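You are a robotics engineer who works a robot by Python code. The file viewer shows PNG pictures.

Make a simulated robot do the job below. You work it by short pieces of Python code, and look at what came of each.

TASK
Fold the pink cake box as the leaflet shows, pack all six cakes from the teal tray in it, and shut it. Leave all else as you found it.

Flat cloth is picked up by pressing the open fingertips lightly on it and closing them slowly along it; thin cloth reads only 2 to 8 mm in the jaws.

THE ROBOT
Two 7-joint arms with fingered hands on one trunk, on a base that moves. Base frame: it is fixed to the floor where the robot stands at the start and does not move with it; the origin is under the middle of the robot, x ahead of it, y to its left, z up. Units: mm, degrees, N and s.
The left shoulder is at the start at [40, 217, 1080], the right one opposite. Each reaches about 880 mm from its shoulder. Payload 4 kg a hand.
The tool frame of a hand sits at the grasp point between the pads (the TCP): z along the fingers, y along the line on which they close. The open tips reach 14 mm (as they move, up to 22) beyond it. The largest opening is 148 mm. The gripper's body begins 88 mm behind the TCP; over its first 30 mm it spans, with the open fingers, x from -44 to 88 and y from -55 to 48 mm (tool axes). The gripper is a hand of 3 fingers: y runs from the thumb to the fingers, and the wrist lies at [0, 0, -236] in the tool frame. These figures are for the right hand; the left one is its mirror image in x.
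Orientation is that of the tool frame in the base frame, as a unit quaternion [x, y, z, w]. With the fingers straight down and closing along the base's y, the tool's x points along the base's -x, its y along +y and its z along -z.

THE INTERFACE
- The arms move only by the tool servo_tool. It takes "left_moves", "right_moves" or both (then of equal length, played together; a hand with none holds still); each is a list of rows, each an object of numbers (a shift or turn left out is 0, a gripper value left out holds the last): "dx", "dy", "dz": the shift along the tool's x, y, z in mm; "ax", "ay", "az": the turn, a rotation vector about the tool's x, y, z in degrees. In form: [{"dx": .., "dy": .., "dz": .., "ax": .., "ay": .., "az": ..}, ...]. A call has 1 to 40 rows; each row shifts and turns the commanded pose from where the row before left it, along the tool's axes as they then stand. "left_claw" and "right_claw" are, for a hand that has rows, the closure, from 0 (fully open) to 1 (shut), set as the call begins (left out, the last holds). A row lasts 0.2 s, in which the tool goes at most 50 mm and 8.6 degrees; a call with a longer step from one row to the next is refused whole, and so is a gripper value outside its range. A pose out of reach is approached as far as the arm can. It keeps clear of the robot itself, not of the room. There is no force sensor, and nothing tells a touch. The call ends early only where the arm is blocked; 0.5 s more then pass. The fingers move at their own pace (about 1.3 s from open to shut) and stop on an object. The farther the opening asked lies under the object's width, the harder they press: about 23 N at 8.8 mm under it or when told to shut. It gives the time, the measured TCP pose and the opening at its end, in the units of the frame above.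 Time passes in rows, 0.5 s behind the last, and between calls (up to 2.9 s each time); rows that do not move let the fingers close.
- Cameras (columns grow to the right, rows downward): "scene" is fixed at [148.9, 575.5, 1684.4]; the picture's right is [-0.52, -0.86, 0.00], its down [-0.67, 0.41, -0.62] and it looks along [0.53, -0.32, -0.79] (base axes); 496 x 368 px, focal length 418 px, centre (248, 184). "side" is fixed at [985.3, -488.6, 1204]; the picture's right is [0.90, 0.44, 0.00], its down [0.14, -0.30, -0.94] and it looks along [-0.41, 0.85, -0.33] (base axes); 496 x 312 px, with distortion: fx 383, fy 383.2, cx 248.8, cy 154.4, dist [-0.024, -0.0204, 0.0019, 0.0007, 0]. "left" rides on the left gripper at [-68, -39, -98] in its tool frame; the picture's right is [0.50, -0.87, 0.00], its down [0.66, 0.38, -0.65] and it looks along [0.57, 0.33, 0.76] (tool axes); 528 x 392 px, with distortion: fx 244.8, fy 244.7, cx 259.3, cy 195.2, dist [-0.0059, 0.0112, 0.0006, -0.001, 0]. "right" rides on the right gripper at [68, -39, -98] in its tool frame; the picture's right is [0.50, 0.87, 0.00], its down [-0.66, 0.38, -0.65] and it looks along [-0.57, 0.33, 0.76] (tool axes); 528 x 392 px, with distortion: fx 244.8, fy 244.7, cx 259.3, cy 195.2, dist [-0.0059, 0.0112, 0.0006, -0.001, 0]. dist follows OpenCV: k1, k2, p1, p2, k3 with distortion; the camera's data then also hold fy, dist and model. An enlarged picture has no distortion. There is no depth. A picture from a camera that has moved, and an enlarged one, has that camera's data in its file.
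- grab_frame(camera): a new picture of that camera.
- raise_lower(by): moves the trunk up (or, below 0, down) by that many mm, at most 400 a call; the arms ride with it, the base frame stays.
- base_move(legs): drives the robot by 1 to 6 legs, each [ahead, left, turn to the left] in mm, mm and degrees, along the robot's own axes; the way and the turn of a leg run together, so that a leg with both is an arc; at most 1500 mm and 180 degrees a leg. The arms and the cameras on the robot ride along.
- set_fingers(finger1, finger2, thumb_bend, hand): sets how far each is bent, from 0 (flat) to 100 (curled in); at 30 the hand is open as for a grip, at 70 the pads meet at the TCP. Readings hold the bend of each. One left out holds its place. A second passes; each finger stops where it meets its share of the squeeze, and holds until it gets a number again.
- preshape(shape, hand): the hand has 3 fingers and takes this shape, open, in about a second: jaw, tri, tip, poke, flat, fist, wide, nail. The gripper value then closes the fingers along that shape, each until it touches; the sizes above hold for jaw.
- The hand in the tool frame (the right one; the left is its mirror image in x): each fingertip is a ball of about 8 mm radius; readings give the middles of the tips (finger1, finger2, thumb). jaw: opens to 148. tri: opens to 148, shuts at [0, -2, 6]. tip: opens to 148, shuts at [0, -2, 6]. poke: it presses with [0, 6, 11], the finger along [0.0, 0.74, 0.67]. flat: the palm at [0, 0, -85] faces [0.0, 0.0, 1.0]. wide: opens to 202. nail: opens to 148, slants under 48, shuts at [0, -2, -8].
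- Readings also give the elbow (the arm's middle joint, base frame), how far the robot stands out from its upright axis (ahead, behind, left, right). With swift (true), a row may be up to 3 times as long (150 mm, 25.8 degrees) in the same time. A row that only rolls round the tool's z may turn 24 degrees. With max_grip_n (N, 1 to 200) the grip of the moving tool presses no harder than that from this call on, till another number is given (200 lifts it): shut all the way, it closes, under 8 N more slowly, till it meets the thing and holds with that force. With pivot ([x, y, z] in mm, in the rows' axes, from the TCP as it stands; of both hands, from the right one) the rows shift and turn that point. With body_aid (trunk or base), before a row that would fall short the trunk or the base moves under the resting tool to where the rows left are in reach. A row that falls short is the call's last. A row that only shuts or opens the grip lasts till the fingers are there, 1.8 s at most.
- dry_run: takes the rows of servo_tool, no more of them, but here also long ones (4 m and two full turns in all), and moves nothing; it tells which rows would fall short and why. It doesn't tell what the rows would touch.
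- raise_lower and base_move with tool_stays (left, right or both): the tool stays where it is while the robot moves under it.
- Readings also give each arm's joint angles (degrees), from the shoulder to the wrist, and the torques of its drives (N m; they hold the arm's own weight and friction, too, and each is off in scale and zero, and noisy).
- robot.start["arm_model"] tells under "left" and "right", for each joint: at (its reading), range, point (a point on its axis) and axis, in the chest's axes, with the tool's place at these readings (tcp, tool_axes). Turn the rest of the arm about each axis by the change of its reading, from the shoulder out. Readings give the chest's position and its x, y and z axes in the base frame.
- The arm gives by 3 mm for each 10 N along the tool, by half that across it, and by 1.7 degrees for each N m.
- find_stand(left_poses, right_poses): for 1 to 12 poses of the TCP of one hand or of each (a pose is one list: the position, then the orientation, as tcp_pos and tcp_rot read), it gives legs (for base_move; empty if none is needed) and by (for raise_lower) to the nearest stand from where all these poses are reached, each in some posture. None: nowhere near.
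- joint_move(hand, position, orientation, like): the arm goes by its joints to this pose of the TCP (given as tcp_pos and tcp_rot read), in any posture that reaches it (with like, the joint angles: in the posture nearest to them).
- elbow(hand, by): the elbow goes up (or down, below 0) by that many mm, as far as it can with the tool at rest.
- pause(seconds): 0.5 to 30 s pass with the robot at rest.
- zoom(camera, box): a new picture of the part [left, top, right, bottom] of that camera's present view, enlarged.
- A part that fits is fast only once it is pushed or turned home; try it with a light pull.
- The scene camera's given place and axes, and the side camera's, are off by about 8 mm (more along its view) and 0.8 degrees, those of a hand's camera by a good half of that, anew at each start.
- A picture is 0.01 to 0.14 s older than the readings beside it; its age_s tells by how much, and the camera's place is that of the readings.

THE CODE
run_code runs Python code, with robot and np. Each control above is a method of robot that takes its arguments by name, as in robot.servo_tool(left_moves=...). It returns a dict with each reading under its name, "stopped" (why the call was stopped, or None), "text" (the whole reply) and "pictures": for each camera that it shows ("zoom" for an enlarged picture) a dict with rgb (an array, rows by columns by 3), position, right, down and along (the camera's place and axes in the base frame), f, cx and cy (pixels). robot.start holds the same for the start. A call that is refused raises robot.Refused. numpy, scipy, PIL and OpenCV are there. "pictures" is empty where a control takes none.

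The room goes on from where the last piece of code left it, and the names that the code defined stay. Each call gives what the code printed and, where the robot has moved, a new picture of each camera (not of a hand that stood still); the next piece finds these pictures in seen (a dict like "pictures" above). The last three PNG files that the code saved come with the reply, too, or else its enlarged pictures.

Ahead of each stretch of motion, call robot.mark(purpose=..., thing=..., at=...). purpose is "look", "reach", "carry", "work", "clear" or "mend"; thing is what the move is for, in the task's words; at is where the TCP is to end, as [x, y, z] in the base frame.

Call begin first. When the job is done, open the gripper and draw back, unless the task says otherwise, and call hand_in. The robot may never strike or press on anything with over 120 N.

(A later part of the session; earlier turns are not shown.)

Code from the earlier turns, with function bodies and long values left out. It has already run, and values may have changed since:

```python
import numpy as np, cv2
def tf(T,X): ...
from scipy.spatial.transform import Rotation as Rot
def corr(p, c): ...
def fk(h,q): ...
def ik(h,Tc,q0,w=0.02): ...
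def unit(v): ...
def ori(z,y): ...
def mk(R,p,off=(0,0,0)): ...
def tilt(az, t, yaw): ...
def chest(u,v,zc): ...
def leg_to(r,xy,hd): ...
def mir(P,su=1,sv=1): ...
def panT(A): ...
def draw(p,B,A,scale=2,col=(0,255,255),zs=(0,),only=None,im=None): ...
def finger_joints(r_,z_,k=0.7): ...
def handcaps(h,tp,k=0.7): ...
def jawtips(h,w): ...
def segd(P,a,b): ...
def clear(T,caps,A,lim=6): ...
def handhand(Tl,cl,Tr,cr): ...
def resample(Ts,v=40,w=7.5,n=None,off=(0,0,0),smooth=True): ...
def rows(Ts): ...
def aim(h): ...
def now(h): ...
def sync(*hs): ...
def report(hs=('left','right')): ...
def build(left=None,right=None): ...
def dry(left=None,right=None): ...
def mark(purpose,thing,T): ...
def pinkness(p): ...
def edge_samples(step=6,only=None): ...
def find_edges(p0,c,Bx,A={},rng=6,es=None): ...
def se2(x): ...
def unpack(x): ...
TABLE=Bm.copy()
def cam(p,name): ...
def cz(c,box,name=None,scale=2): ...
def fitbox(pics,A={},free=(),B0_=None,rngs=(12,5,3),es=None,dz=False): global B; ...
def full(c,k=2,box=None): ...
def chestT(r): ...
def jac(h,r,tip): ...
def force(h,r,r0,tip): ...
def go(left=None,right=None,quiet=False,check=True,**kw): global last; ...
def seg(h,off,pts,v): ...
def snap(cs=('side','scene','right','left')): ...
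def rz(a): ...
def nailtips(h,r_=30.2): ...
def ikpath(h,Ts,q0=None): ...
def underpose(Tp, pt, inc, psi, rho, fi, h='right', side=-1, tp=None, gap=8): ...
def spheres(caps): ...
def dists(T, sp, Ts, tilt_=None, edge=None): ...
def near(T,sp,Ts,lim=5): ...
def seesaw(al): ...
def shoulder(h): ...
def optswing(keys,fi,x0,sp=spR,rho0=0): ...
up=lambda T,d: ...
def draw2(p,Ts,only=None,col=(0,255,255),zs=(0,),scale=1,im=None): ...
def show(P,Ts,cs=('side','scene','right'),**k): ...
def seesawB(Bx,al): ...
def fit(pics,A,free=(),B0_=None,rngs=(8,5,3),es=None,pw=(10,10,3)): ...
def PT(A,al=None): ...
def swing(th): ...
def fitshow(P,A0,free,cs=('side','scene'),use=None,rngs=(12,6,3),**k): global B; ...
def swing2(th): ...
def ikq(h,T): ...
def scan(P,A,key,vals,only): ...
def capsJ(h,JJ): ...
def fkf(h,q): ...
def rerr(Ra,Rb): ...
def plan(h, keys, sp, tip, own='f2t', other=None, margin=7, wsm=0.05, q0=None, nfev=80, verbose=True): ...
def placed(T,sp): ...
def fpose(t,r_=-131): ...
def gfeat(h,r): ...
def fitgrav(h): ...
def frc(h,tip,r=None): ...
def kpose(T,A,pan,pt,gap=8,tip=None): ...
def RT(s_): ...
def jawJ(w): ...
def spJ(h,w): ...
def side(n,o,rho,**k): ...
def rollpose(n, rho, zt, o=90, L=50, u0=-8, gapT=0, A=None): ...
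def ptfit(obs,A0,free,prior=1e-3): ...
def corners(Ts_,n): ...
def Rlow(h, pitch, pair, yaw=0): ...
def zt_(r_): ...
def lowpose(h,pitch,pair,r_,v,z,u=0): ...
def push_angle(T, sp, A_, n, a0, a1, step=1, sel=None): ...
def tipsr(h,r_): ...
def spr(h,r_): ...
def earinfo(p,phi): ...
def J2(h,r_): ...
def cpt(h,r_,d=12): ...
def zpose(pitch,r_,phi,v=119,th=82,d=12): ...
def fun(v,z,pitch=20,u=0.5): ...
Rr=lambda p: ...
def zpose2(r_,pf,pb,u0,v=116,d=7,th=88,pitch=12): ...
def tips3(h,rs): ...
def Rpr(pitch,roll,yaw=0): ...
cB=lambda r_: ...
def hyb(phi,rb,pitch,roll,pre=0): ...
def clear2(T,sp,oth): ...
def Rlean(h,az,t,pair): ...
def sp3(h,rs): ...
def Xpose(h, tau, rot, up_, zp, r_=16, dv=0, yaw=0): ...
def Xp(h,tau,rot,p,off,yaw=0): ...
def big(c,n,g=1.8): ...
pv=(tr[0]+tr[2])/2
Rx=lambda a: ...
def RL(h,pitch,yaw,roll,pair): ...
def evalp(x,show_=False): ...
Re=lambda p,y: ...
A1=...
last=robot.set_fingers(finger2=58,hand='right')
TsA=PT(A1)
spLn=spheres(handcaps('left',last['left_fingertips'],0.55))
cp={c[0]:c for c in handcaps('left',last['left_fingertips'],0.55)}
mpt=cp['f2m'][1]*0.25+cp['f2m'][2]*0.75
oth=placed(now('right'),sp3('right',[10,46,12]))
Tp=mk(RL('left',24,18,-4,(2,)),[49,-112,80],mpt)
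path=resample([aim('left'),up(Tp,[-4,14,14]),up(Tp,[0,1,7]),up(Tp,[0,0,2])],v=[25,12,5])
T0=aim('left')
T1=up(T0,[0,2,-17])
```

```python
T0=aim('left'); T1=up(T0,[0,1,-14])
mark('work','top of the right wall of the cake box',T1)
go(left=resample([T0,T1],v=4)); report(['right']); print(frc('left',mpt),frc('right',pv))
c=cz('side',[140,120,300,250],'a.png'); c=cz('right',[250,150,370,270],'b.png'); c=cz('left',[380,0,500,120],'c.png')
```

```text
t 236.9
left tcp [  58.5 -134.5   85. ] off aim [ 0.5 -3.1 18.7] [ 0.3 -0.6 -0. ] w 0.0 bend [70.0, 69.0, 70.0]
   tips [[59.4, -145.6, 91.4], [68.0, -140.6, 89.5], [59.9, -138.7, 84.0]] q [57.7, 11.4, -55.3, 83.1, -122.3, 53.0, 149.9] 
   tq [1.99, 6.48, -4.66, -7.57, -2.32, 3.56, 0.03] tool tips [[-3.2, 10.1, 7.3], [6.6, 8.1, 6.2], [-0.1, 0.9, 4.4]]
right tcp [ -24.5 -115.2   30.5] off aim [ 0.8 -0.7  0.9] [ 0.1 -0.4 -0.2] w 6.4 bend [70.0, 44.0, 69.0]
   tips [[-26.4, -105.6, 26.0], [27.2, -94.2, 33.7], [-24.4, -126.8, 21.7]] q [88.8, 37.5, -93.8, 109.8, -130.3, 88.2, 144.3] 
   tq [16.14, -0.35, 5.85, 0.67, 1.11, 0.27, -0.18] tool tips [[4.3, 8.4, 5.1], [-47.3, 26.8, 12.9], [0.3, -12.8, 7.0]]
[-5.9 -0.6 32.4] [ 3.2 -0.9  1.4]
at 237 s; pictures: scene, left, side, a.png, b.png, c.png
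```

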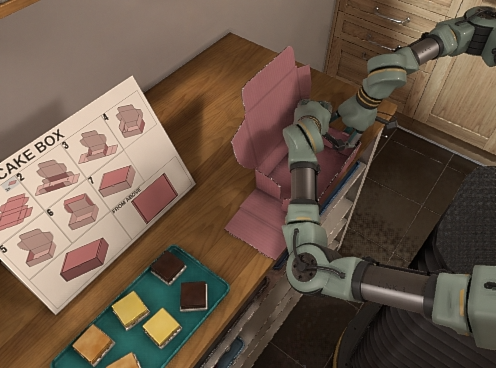

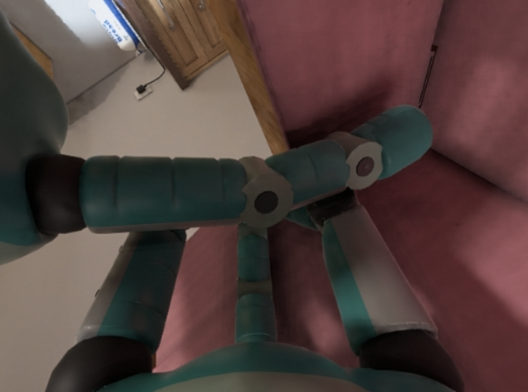

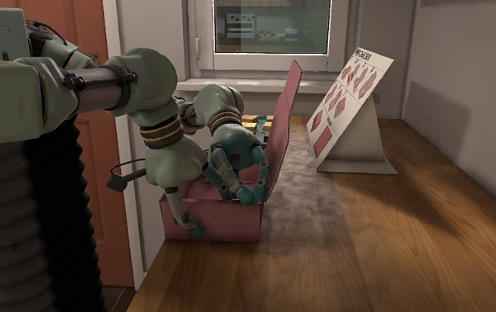

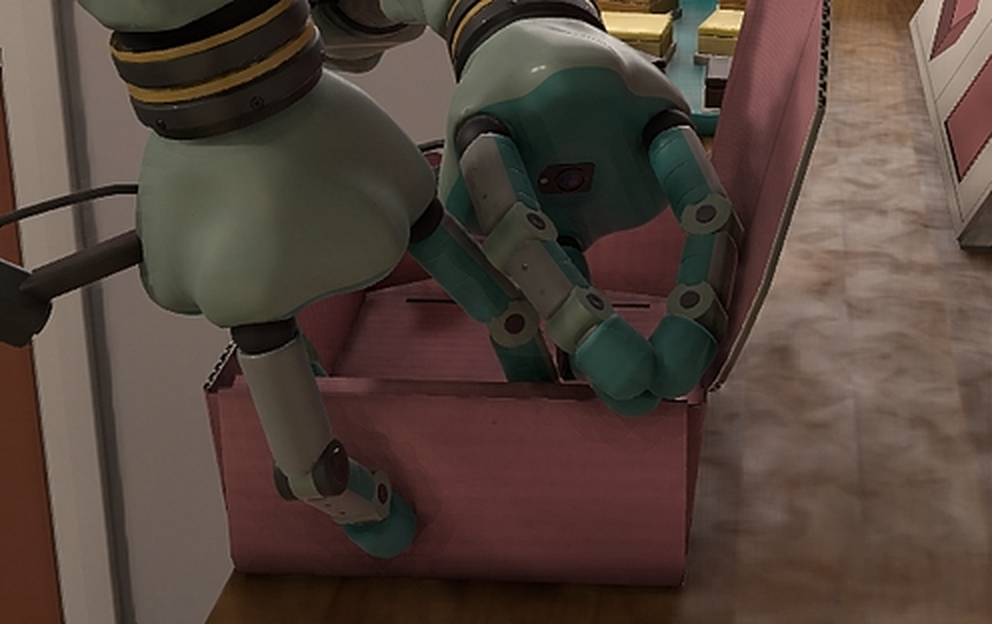

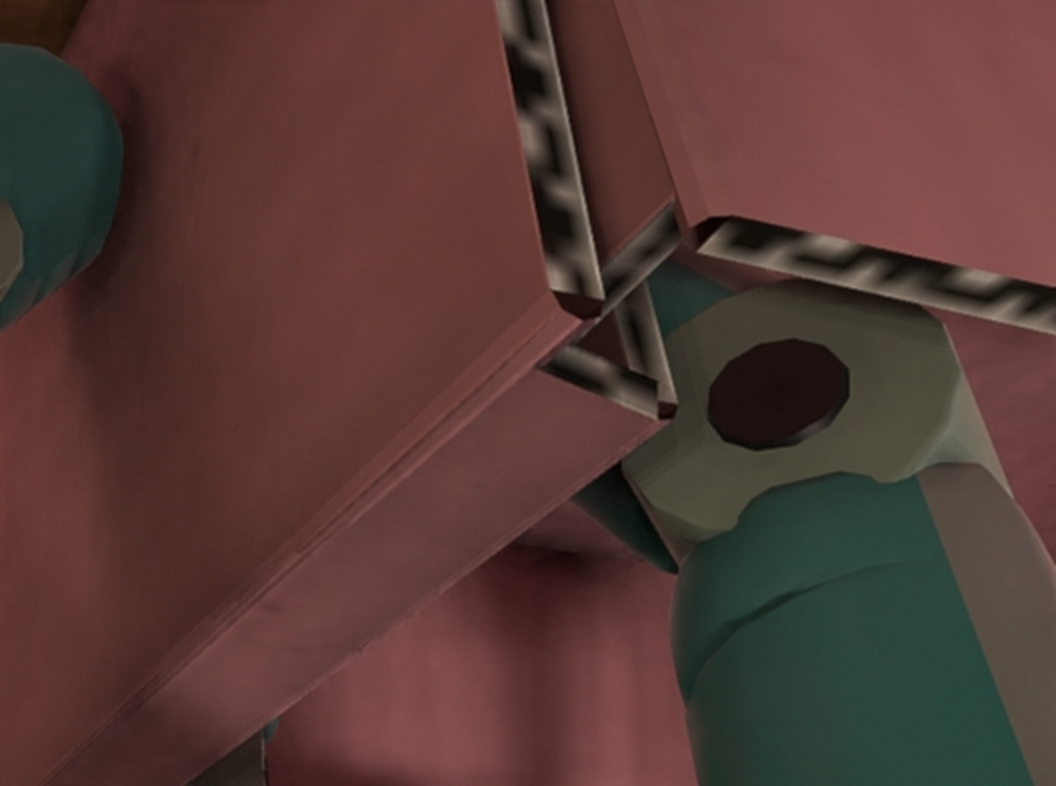

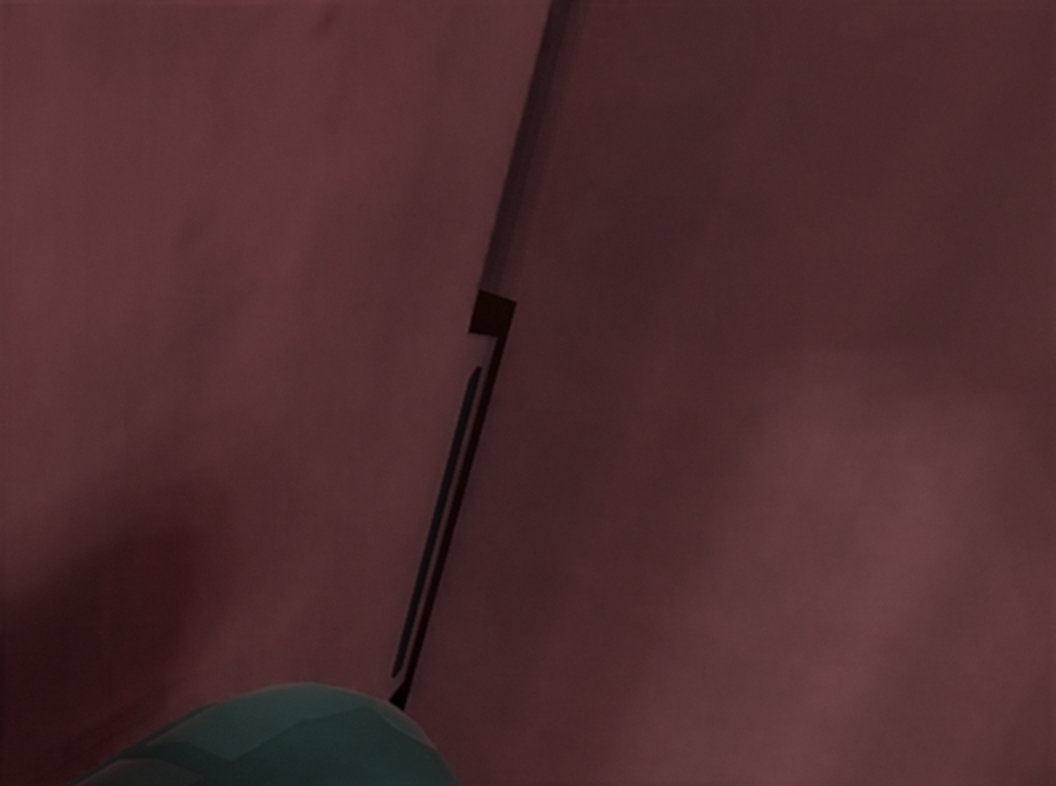

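```python
mark('work','right inner wall of the cake box',aim('right'))
last=robot.set_fingers(thumb_bend=65,hand='right'); report(); print(frc('left',mpt),frc('right',pv))
c=cz('side',[140,120,300,250],'a.png'); c=cz('right',[250,150,370,270],'b.png'); c=cz('left',[380,0,500,120],'c.png')
```

```text
left tcp [  58.7 -134.3   84.8] off aim [ 0.7 -2.9 18.5] [ 0.3 -0.7  0.1] w 0.0 bend [70.0, 69.0, 70.0]
   tips [[59.6, -145.5, 91.2], [68.2, -140.5, 89.3], [60.0, -138.5, 83.8]] q [57.7, 11.3, -55.3, 83.0, -122.3, 53.0, 149.9] 
   tq [2.02, 6.66, -4.11, -7.04, -2.06, 3.42, 0.01] tool tips [[-3.2, 10.1, 7.3], [6.6, 8.1, 6.2], [-0.1, 0.9, 4.4]]
right tcp [ -25.1 -114.4   29.6] off aim [ 0.2  0.1 -0. ] [ 0.1 -0.3 -0.1] w 14.0 bend [70.0, 57.0, 65.0]
   tips [[-27.2, -103.8, 23.8], [3.5, -101.4, 33.2], [-25.8, -133.0, 20.2]] q [88.7, 37.5, -93.8, 109.6, -130.1, 88.1, 144.0] 
   tq [17.5, 0.55, 6.5, -1.05, 0.01, -0.12, -0.19] tool tips [[4.9, 9.2, 6.4], [-26.5, 16.4, 5.6], [0.2, -19.9, 6.4]]
[-5.  -1.6 30.9] [-1.4  0.6  1.1]
at 239 s; pictures: scene, right, side, a.png, b.png, c.png
```

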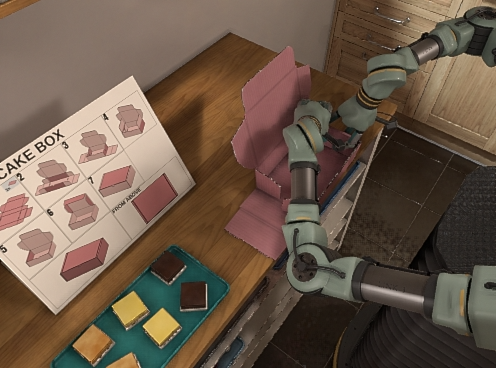

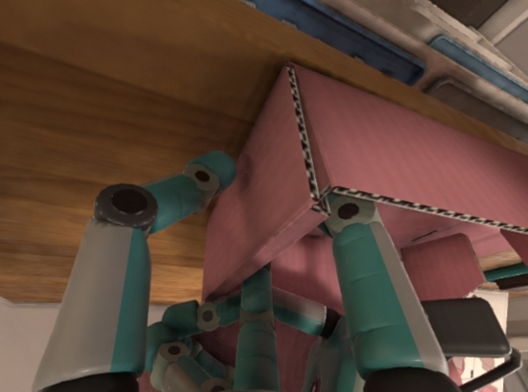

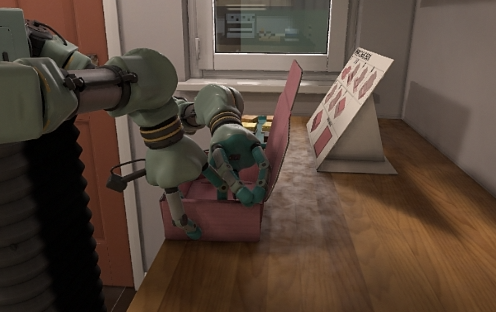

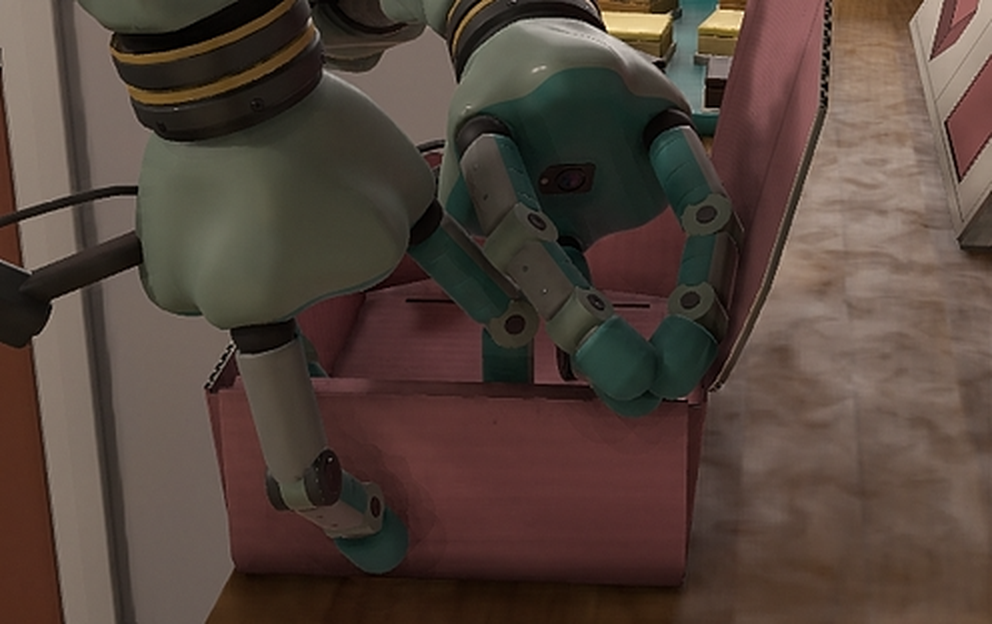

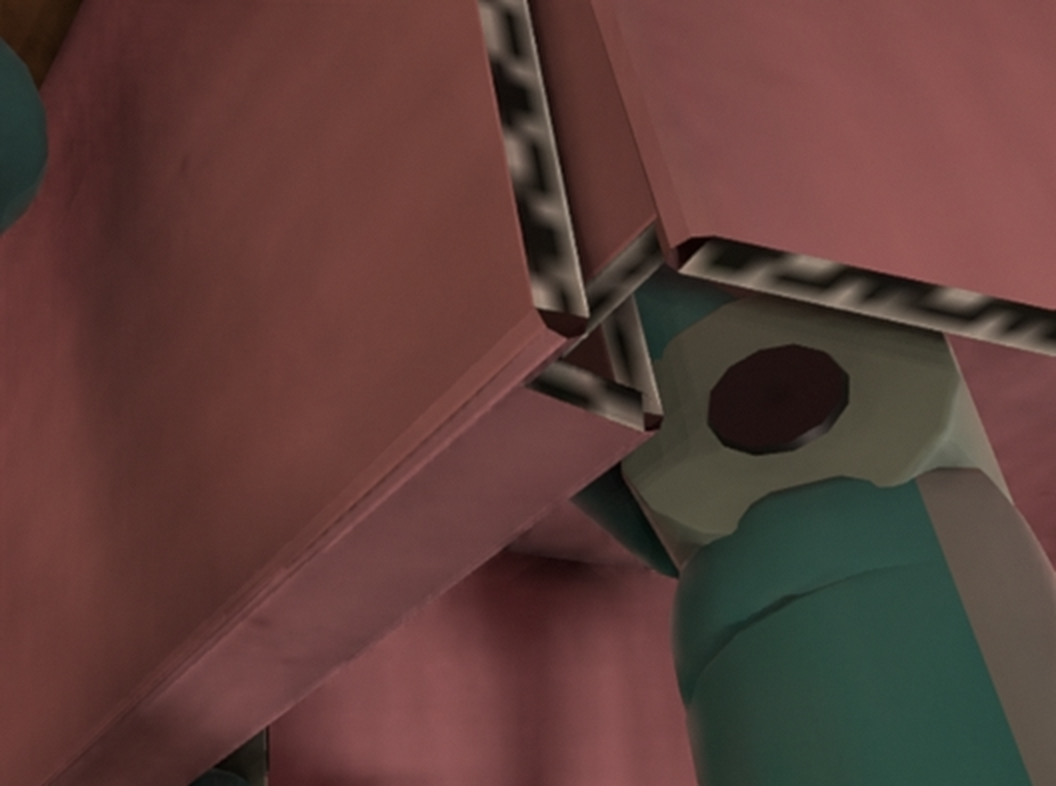

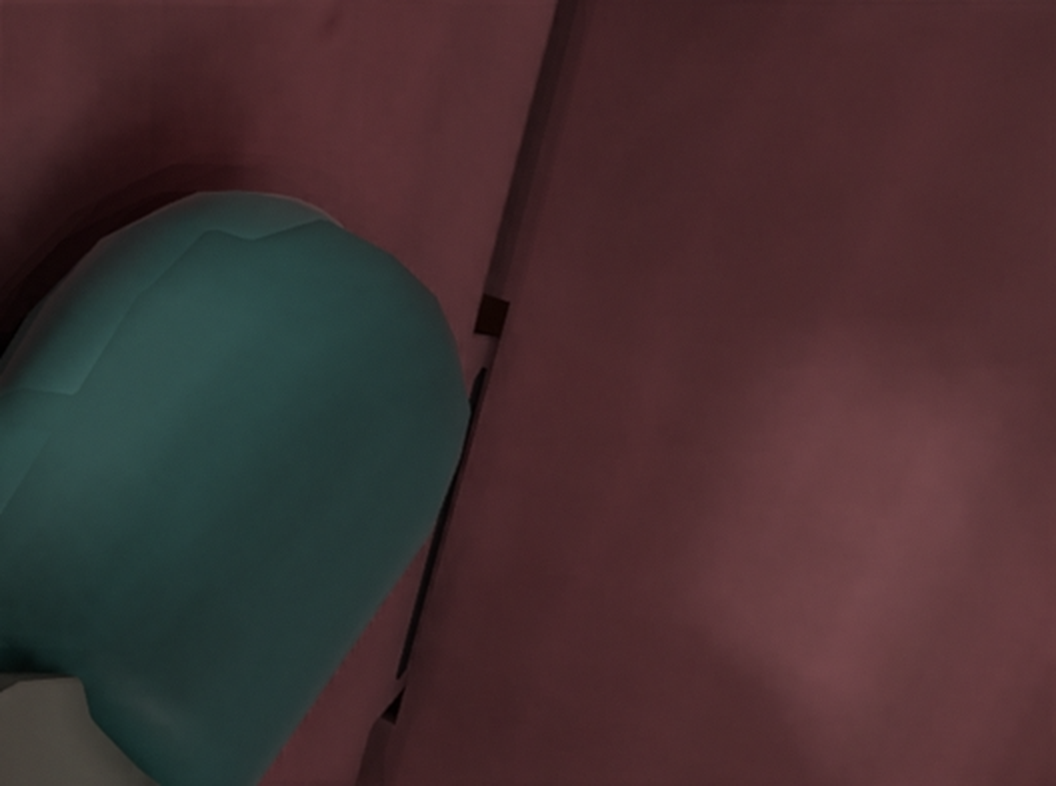

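```python
T0=aim('left'); cpt=tf(now('left'),mpt)
spLn=spheres(handcaps('left',last['left_fingertips'],0.55)); oth=placed(now('right'),spheres(handcaps('right',last['right_fingertips'],0.55)))
Tn=now('left'); ax=unit(Tn[:3,2]*[1,1,0])
for a in (0,6,10,-6):
    T=mk(Rot.from_rotvec(ax*np.radians(a)).as_matrix()@Tn[:3,:3],cpt,mpt); print(a,tf(T,[33,19,-38]).round(0),clear2(T,spLn,oth))
```

```text
0 [ 82. -97. 116.] (3.7, 'f0p')
6 [ 77. -99. 119.] (-2.4, 'f0p')
10 [  74. -100.  121.] (-6.8, 'f0p')
-6 [ 87. -96. 112.] (9.8, 'f0p')
at 239 s; pictures: none, as the robot has not moved
```

```python
T0=aim('left'); T1=up(T0,[0,0,-11]); R0=aim('right'); R1=up(R0,[0,-4,0])
mark('work','top of the right wall of the cake box',T1)
go(left=[T0,T0]+resample([T0,T1],v=4),right=resample([R0,R1],n=2)); print(frc('left',mpt),frc('right',pv))
c=cz('side',[140,120,300,250],'a.png'); c=cz('right',[250,150,370,270],'b.png'); c=cz('left',[380,0,500,120],'c.png')
```

```text
t 240.7
left tcp [  58.2 -133.5   80.3] off aim [ 0.2 -2.1 25. ] [ 0.3 -1.  -0. ] w 0.0 bend [69.0, 68.0, 70.0]
   tips [[59.6, -145.5, 89.0], [68.6, -139.8, 86.4], [60.4, -137.6, 82.7]] q [57.3, 11.2, -55.3, 82.6, -122.1, 52.5, 149.1] 
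   tq [-5.42, 10.17, -8.69, -12.22, -3.07, 5.44, 0.02] tool tips [[-3.1, 12.6, 7.3], [7.4, 9.7, 6.0], [0.6, 4.1, 3.2]]
right tcp [ -25.7 -117.    30.8] off aim [-0.4  1.5  1.2] [ 0.1 -0.3 -0. ] w 16.1 bend [69.0, 57.0, 65.0]
   tips [[-27.9, -104.9, 26.1], [4.5, -104.3, 35.0], [-26.4, -135.7, 21.4]] q [88.6, 37.9, -93.8, 109.4, -129.9, 87.9, 143.3] 
   tq [17.6, 1.33, 7.06, -1.0, 0.05, 0.34, -0.24] tool tips [[4.9, 10.9, 5.5], [-28.2, 16.4, 5.3], [0.2, -19.9, 6.4]]
[-6.7 -2.6 46. ] [ 0.2  2.5 -1.1]
at 241 s; pictures: scene, side, a.png, b.png, c.png
```

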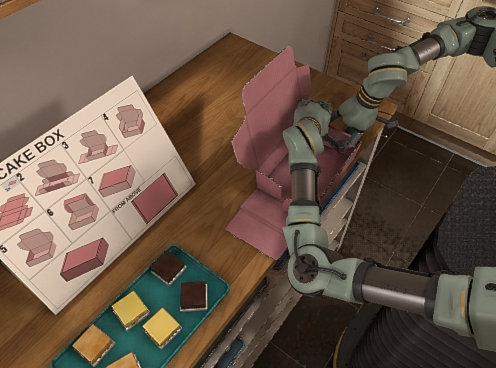

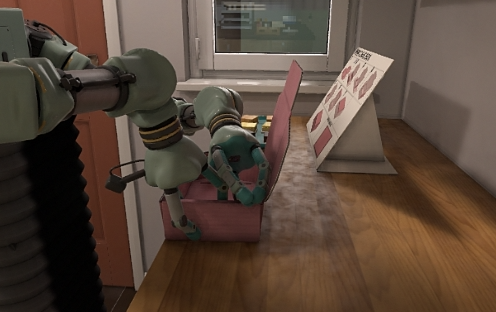

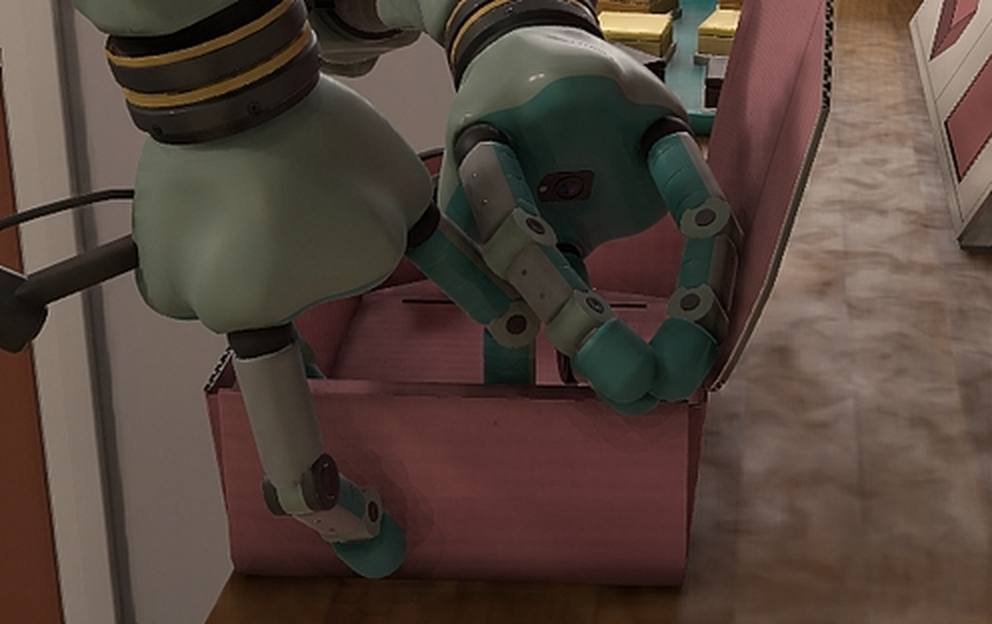

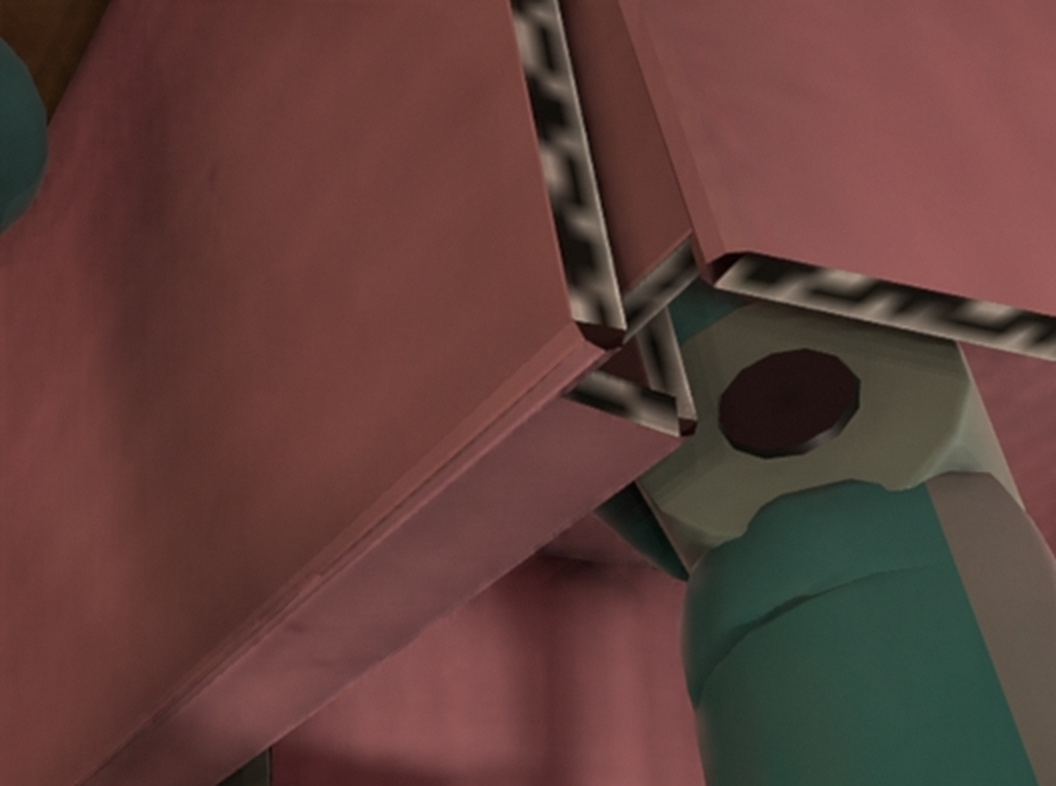

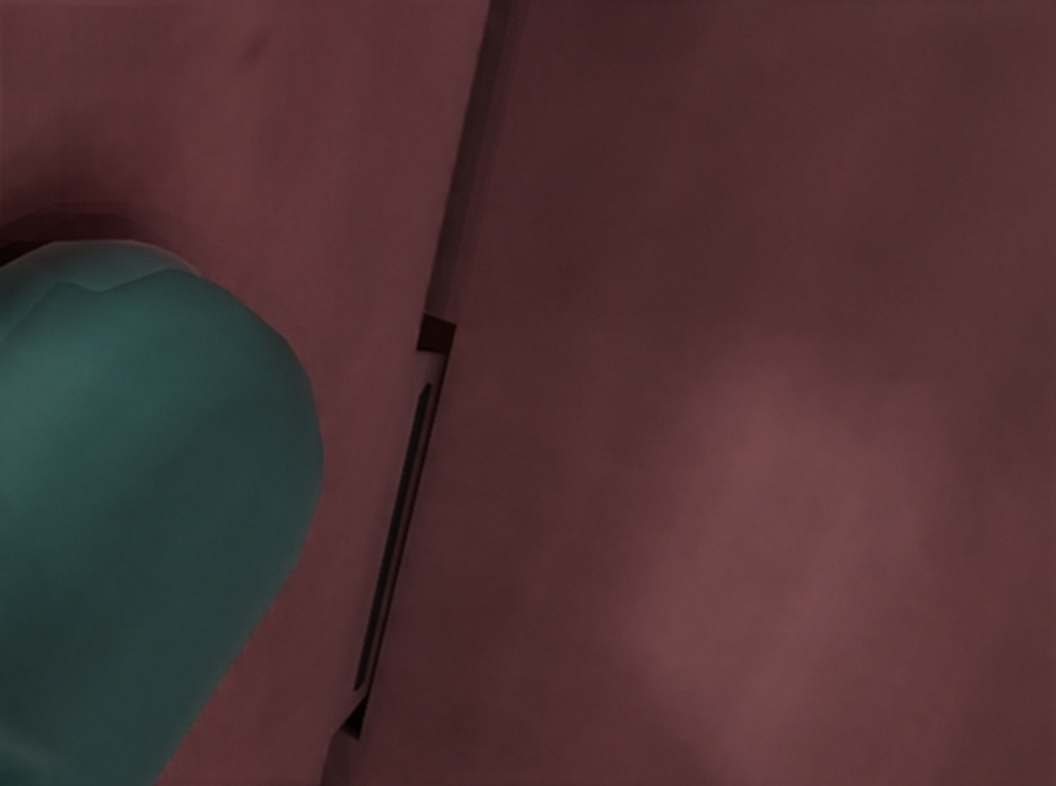

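```python
c=cz('right',[140,240,340,390],None); big(c,'a',1.7)
c=cz('side',[225,175,275,215],None); big(c,'b',1.7)
c=cz('scene',[290,100,370,160],None); big(c,'c',1.5)
```

```text
at 241 s; pictures: a.png, b.png, c.png
```

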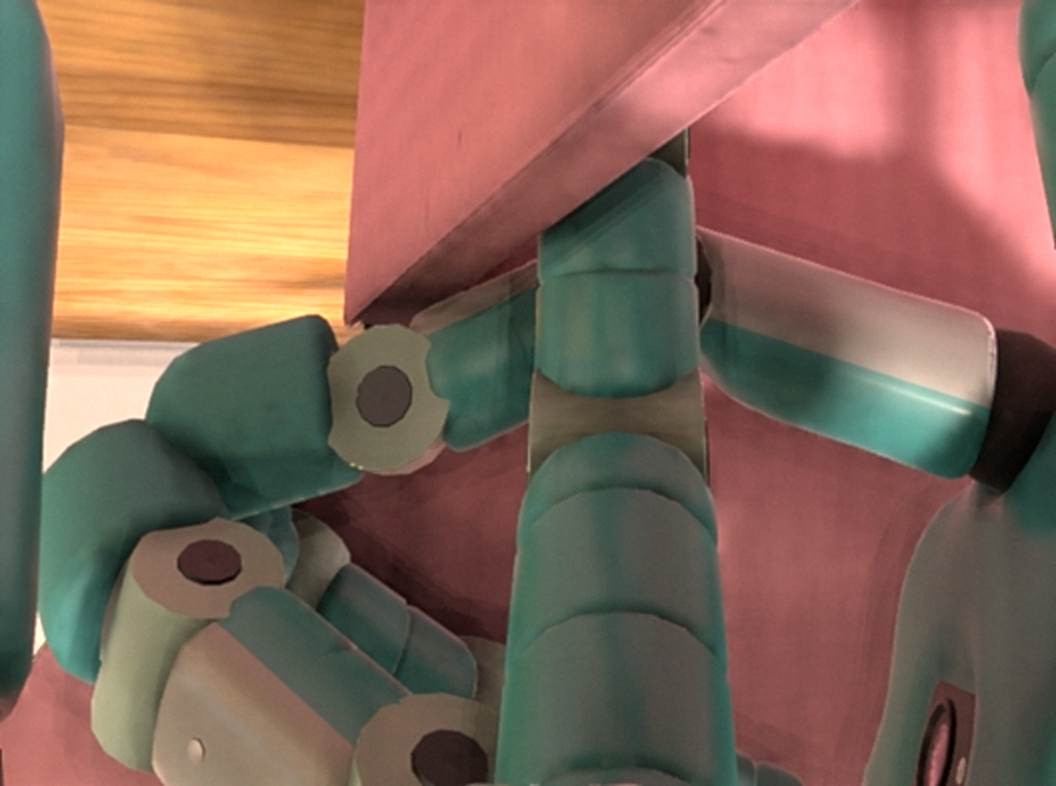

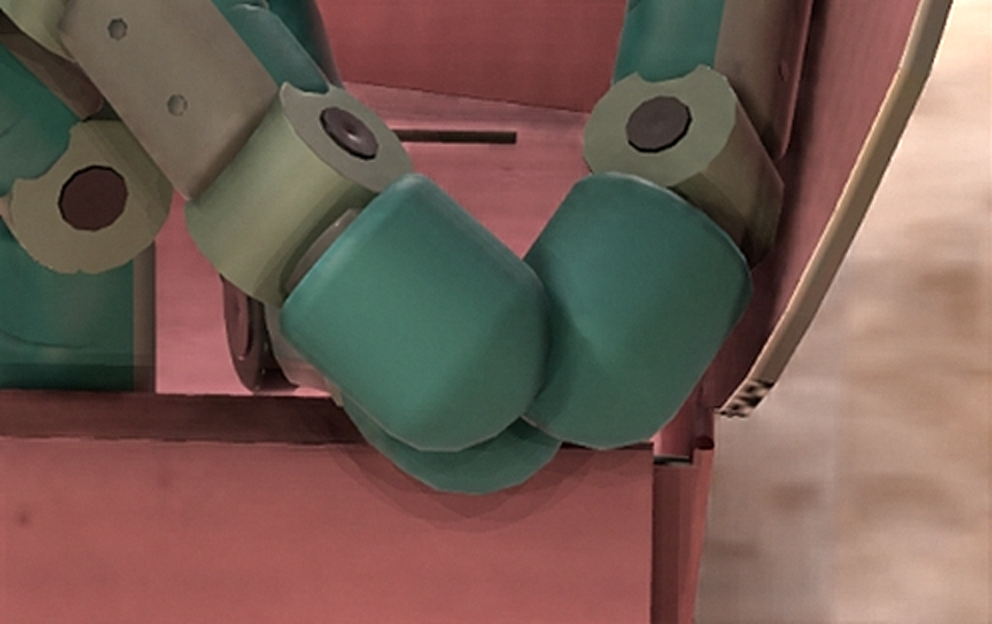

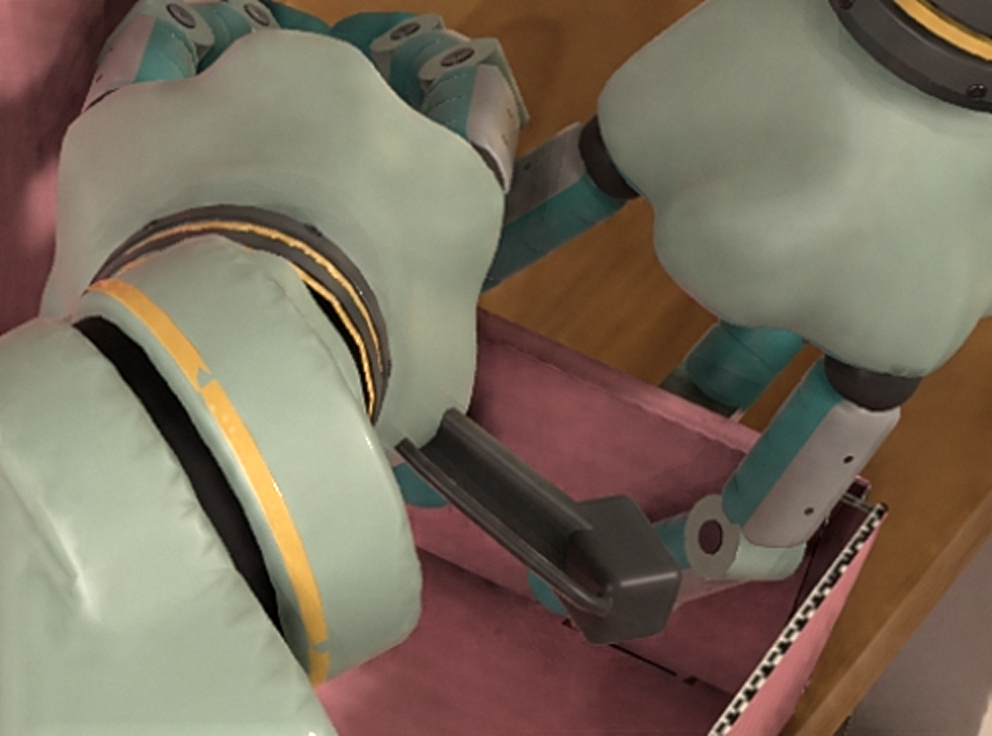

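```python
T0=aim('left'); T1=mk(T0[:3,:3],[56,-134,92]); T2=mk(T0[:3,:3],[54,-128,104]); R0=aim('right'); R1=up(R0,[0,4,0])
mark('clear','top of the right wall of the cake box',T2)
go(left=[T0,T0]+resample([T0,T1,T2],v=[10,10]),right=resample([R0,R1],n=2)); print(frc('left',mpt),frc('right',pv))
c=cz('side',[140,120,300,250],'a.png'); c=cz('right',[250,150,370,270],'b.png'); c=cz('left',[408,0,528,120],'c.png')
```

```text
t 243.6
left tcp [  54.8 -131.4  102.1] off aim [ 0.8 -3.4 -1.9] [ 0.1  0.2 -0.2] w 0.0 bend [71.0, 70.0, 70.0]
   tips [[56.3, -139.8, 106.2], [64.7, -135.9, 102.7], [54.9, -134.6, 97.5]] q [59.0, 12.2, -54.5, 86.3, -123.6, 55.7, 152.9] 
   tq [17.07, -0.86, 6.31, 3.35, 0.11, -0.55, -0.07] tool tips [[-1.7, 7.1, 6.0], [7.7, 4.1, 6.4], [-0.7, -3.0, 4.7]]
right tcp [ -25.8 -115.2   29.1] off aim [-0.5 -0.7 -0.5] [ 0.3 -0.2 -0.1] w 12.6 bend [70.0, 57.0, 64.0]
   tips [[-29.2, -106.4, 23.0], [3.4, -102.4, 31.9], [-26.2, -132.8, 20.7]] q [88.8, 37.7, -93.7, 110.9, -130.6, 88.6, 144.8] 
   tq [18.11, -0.31, 6.61, -0.16, 0.03, -0.11, -0.07] tool tips [[6.0, 7.3, 6.2], [-26.9, 16.2, 6.4], [-0.2, -18.6, 5.7]]
[-0.5  0.1 -0.8] [-0.2 -0.5 -0.3]
at 244 s; pictures: scene, right, left, side, a.png, b.png, c.png
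```

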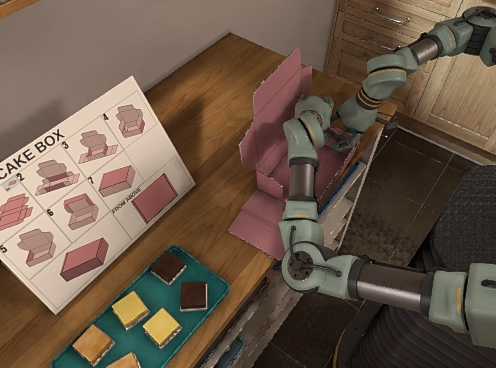

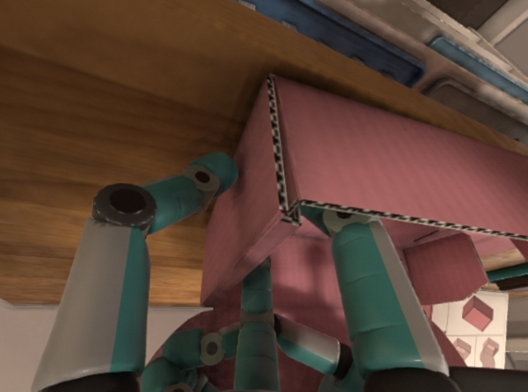

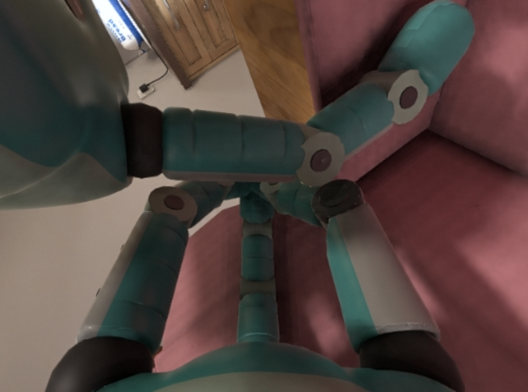

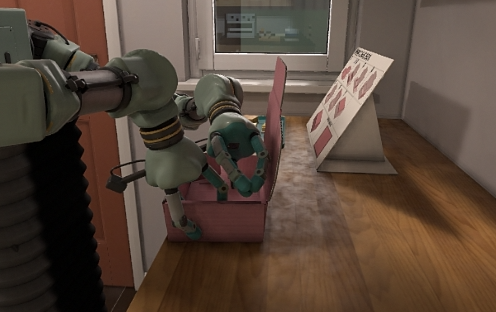

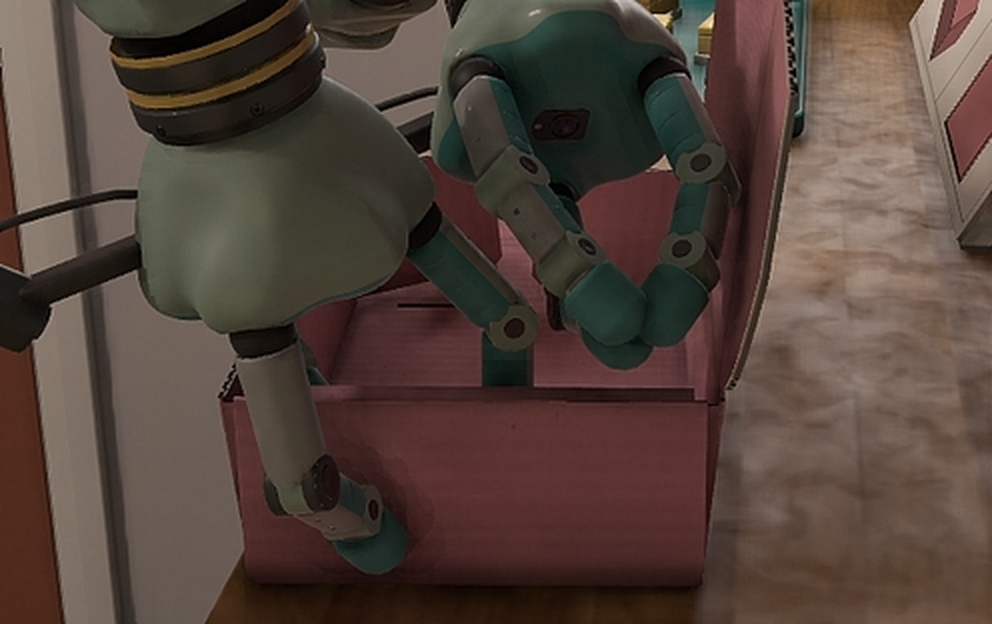

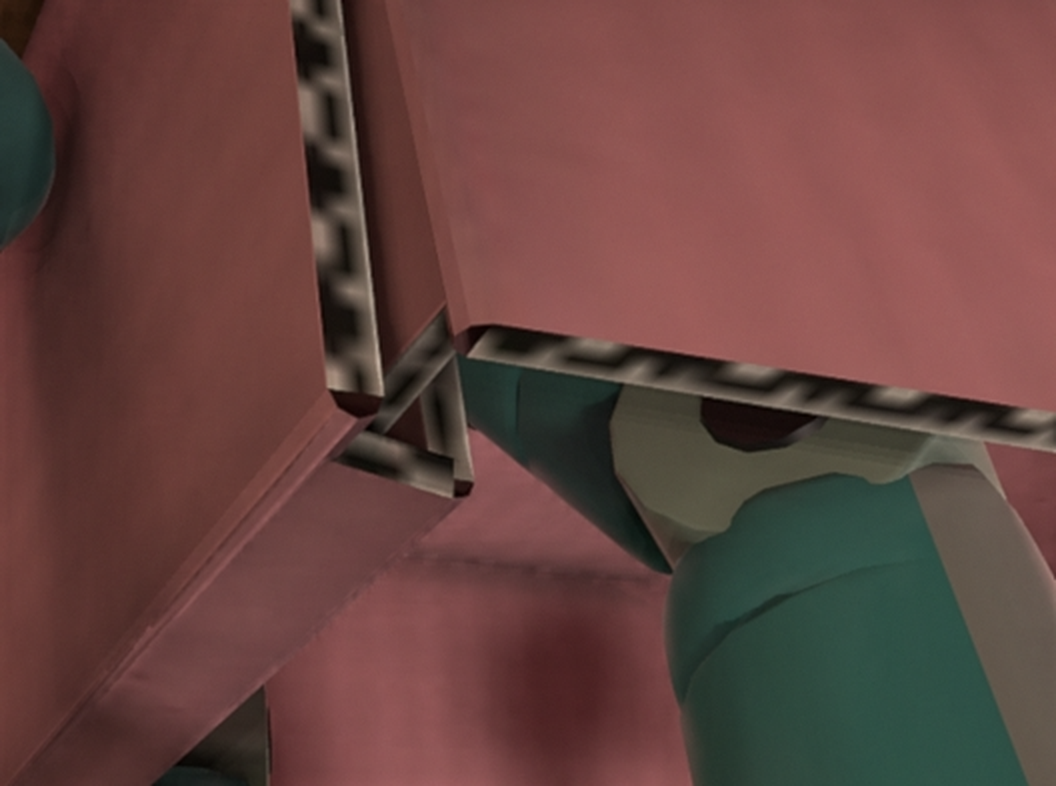

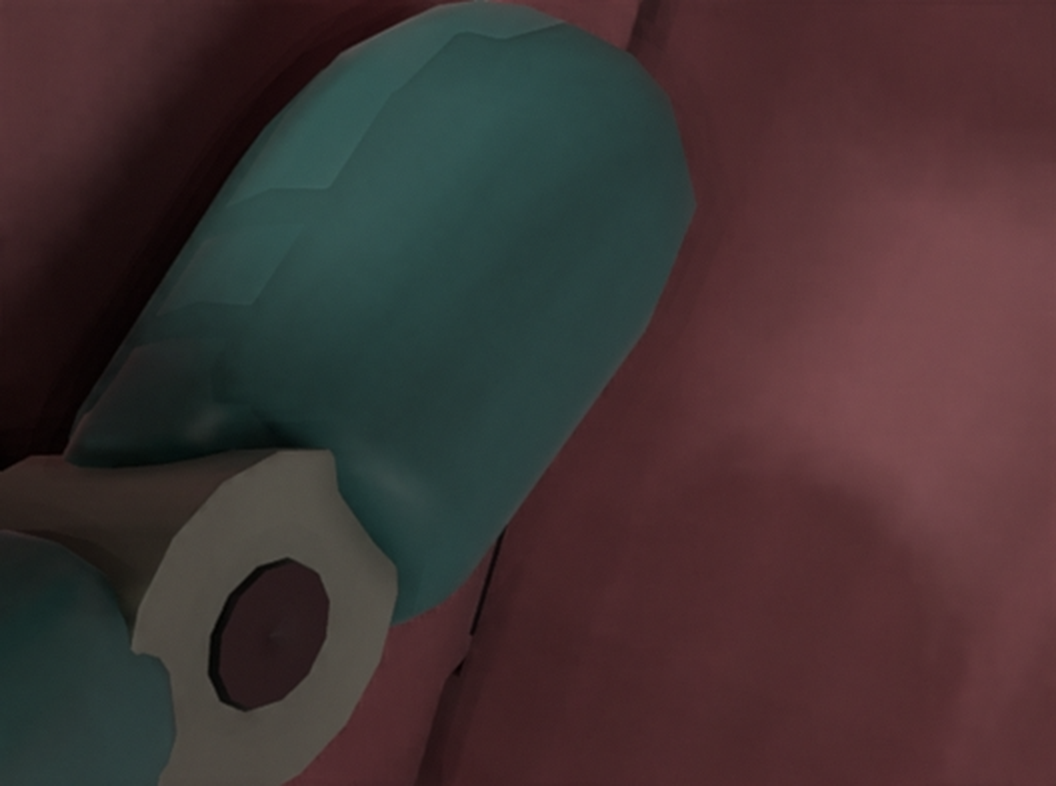

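```python
P=snap(('side','scene','right'))
B=TABLE@se2([-75,10,5.5])
A1=fitshow(P,dict(A1,back=85,lid=-5,front=85,eFL=68,eBL=87,sR=80,iR=100),['front','back','lid','eFL','eBL'],cs=('side','scene','right'),rngs=(12,6,3))
report()
```

```text
box on table [-75.3   9.3] 4.39 [(33, 0.4), (113, 0.36), (20, 2.26)] {'back': 84.7, 'lid': -1.5, 'front': 84.3, 'eFR': 90, 'eBR': 90, 'eFL': 66.6, 'eBL': 87.8, 'oR': 90, 'sR': 80, 'iR': 100}
left tcp [  48.4 -130.4  102.1] off aim [ 0.7 -3.4 -1.9] [ 0.1  0.2 -0.2] w 0.0 bend [71.0, 70.0, 70.0]
   tips [[49.5, -138.8, 106.2], [58.1, -135.3, 102.7], [48.4, -133.6, 97.5]] q [59.0, 12.2, -54.5, 86.3, -123.6, 55.7, 152.9] 
   tq [17.07, -0.86, 6.31, 3.35, 0.11, -0.55, -0.07] tool tips [[-1.7, 7.1, 6.0], [7.7, 4.1, 6.4], [-0.7, -3.0, 4.7]]
right tcp [ -31.5 -111.    29.1] off aim [-0.6 -0.7 -0.5] [ 0.3 -0.2 -0.1] w 12.6 bend [70.0, 57.0, 64.0]
   tips [[-34.6, -102.0, 23.0], [-1.8, -99.4, 31.9], [-32.6, -128.5, 20.7]] q [88.8, 37.7, -93.7, 110.9, -130.6, 88.6, 144.8] 
   tq [18.11, -0.31, 6.61, -0.16, 0.03, -0.11, -0.07] tool tips [[6.0, 7.3, 6.2], [-26.9, 16.2, 6.4], [-0.2, -18.6, 5.7]]
at 244 s; pictures: a.png, b.png, c.png
```

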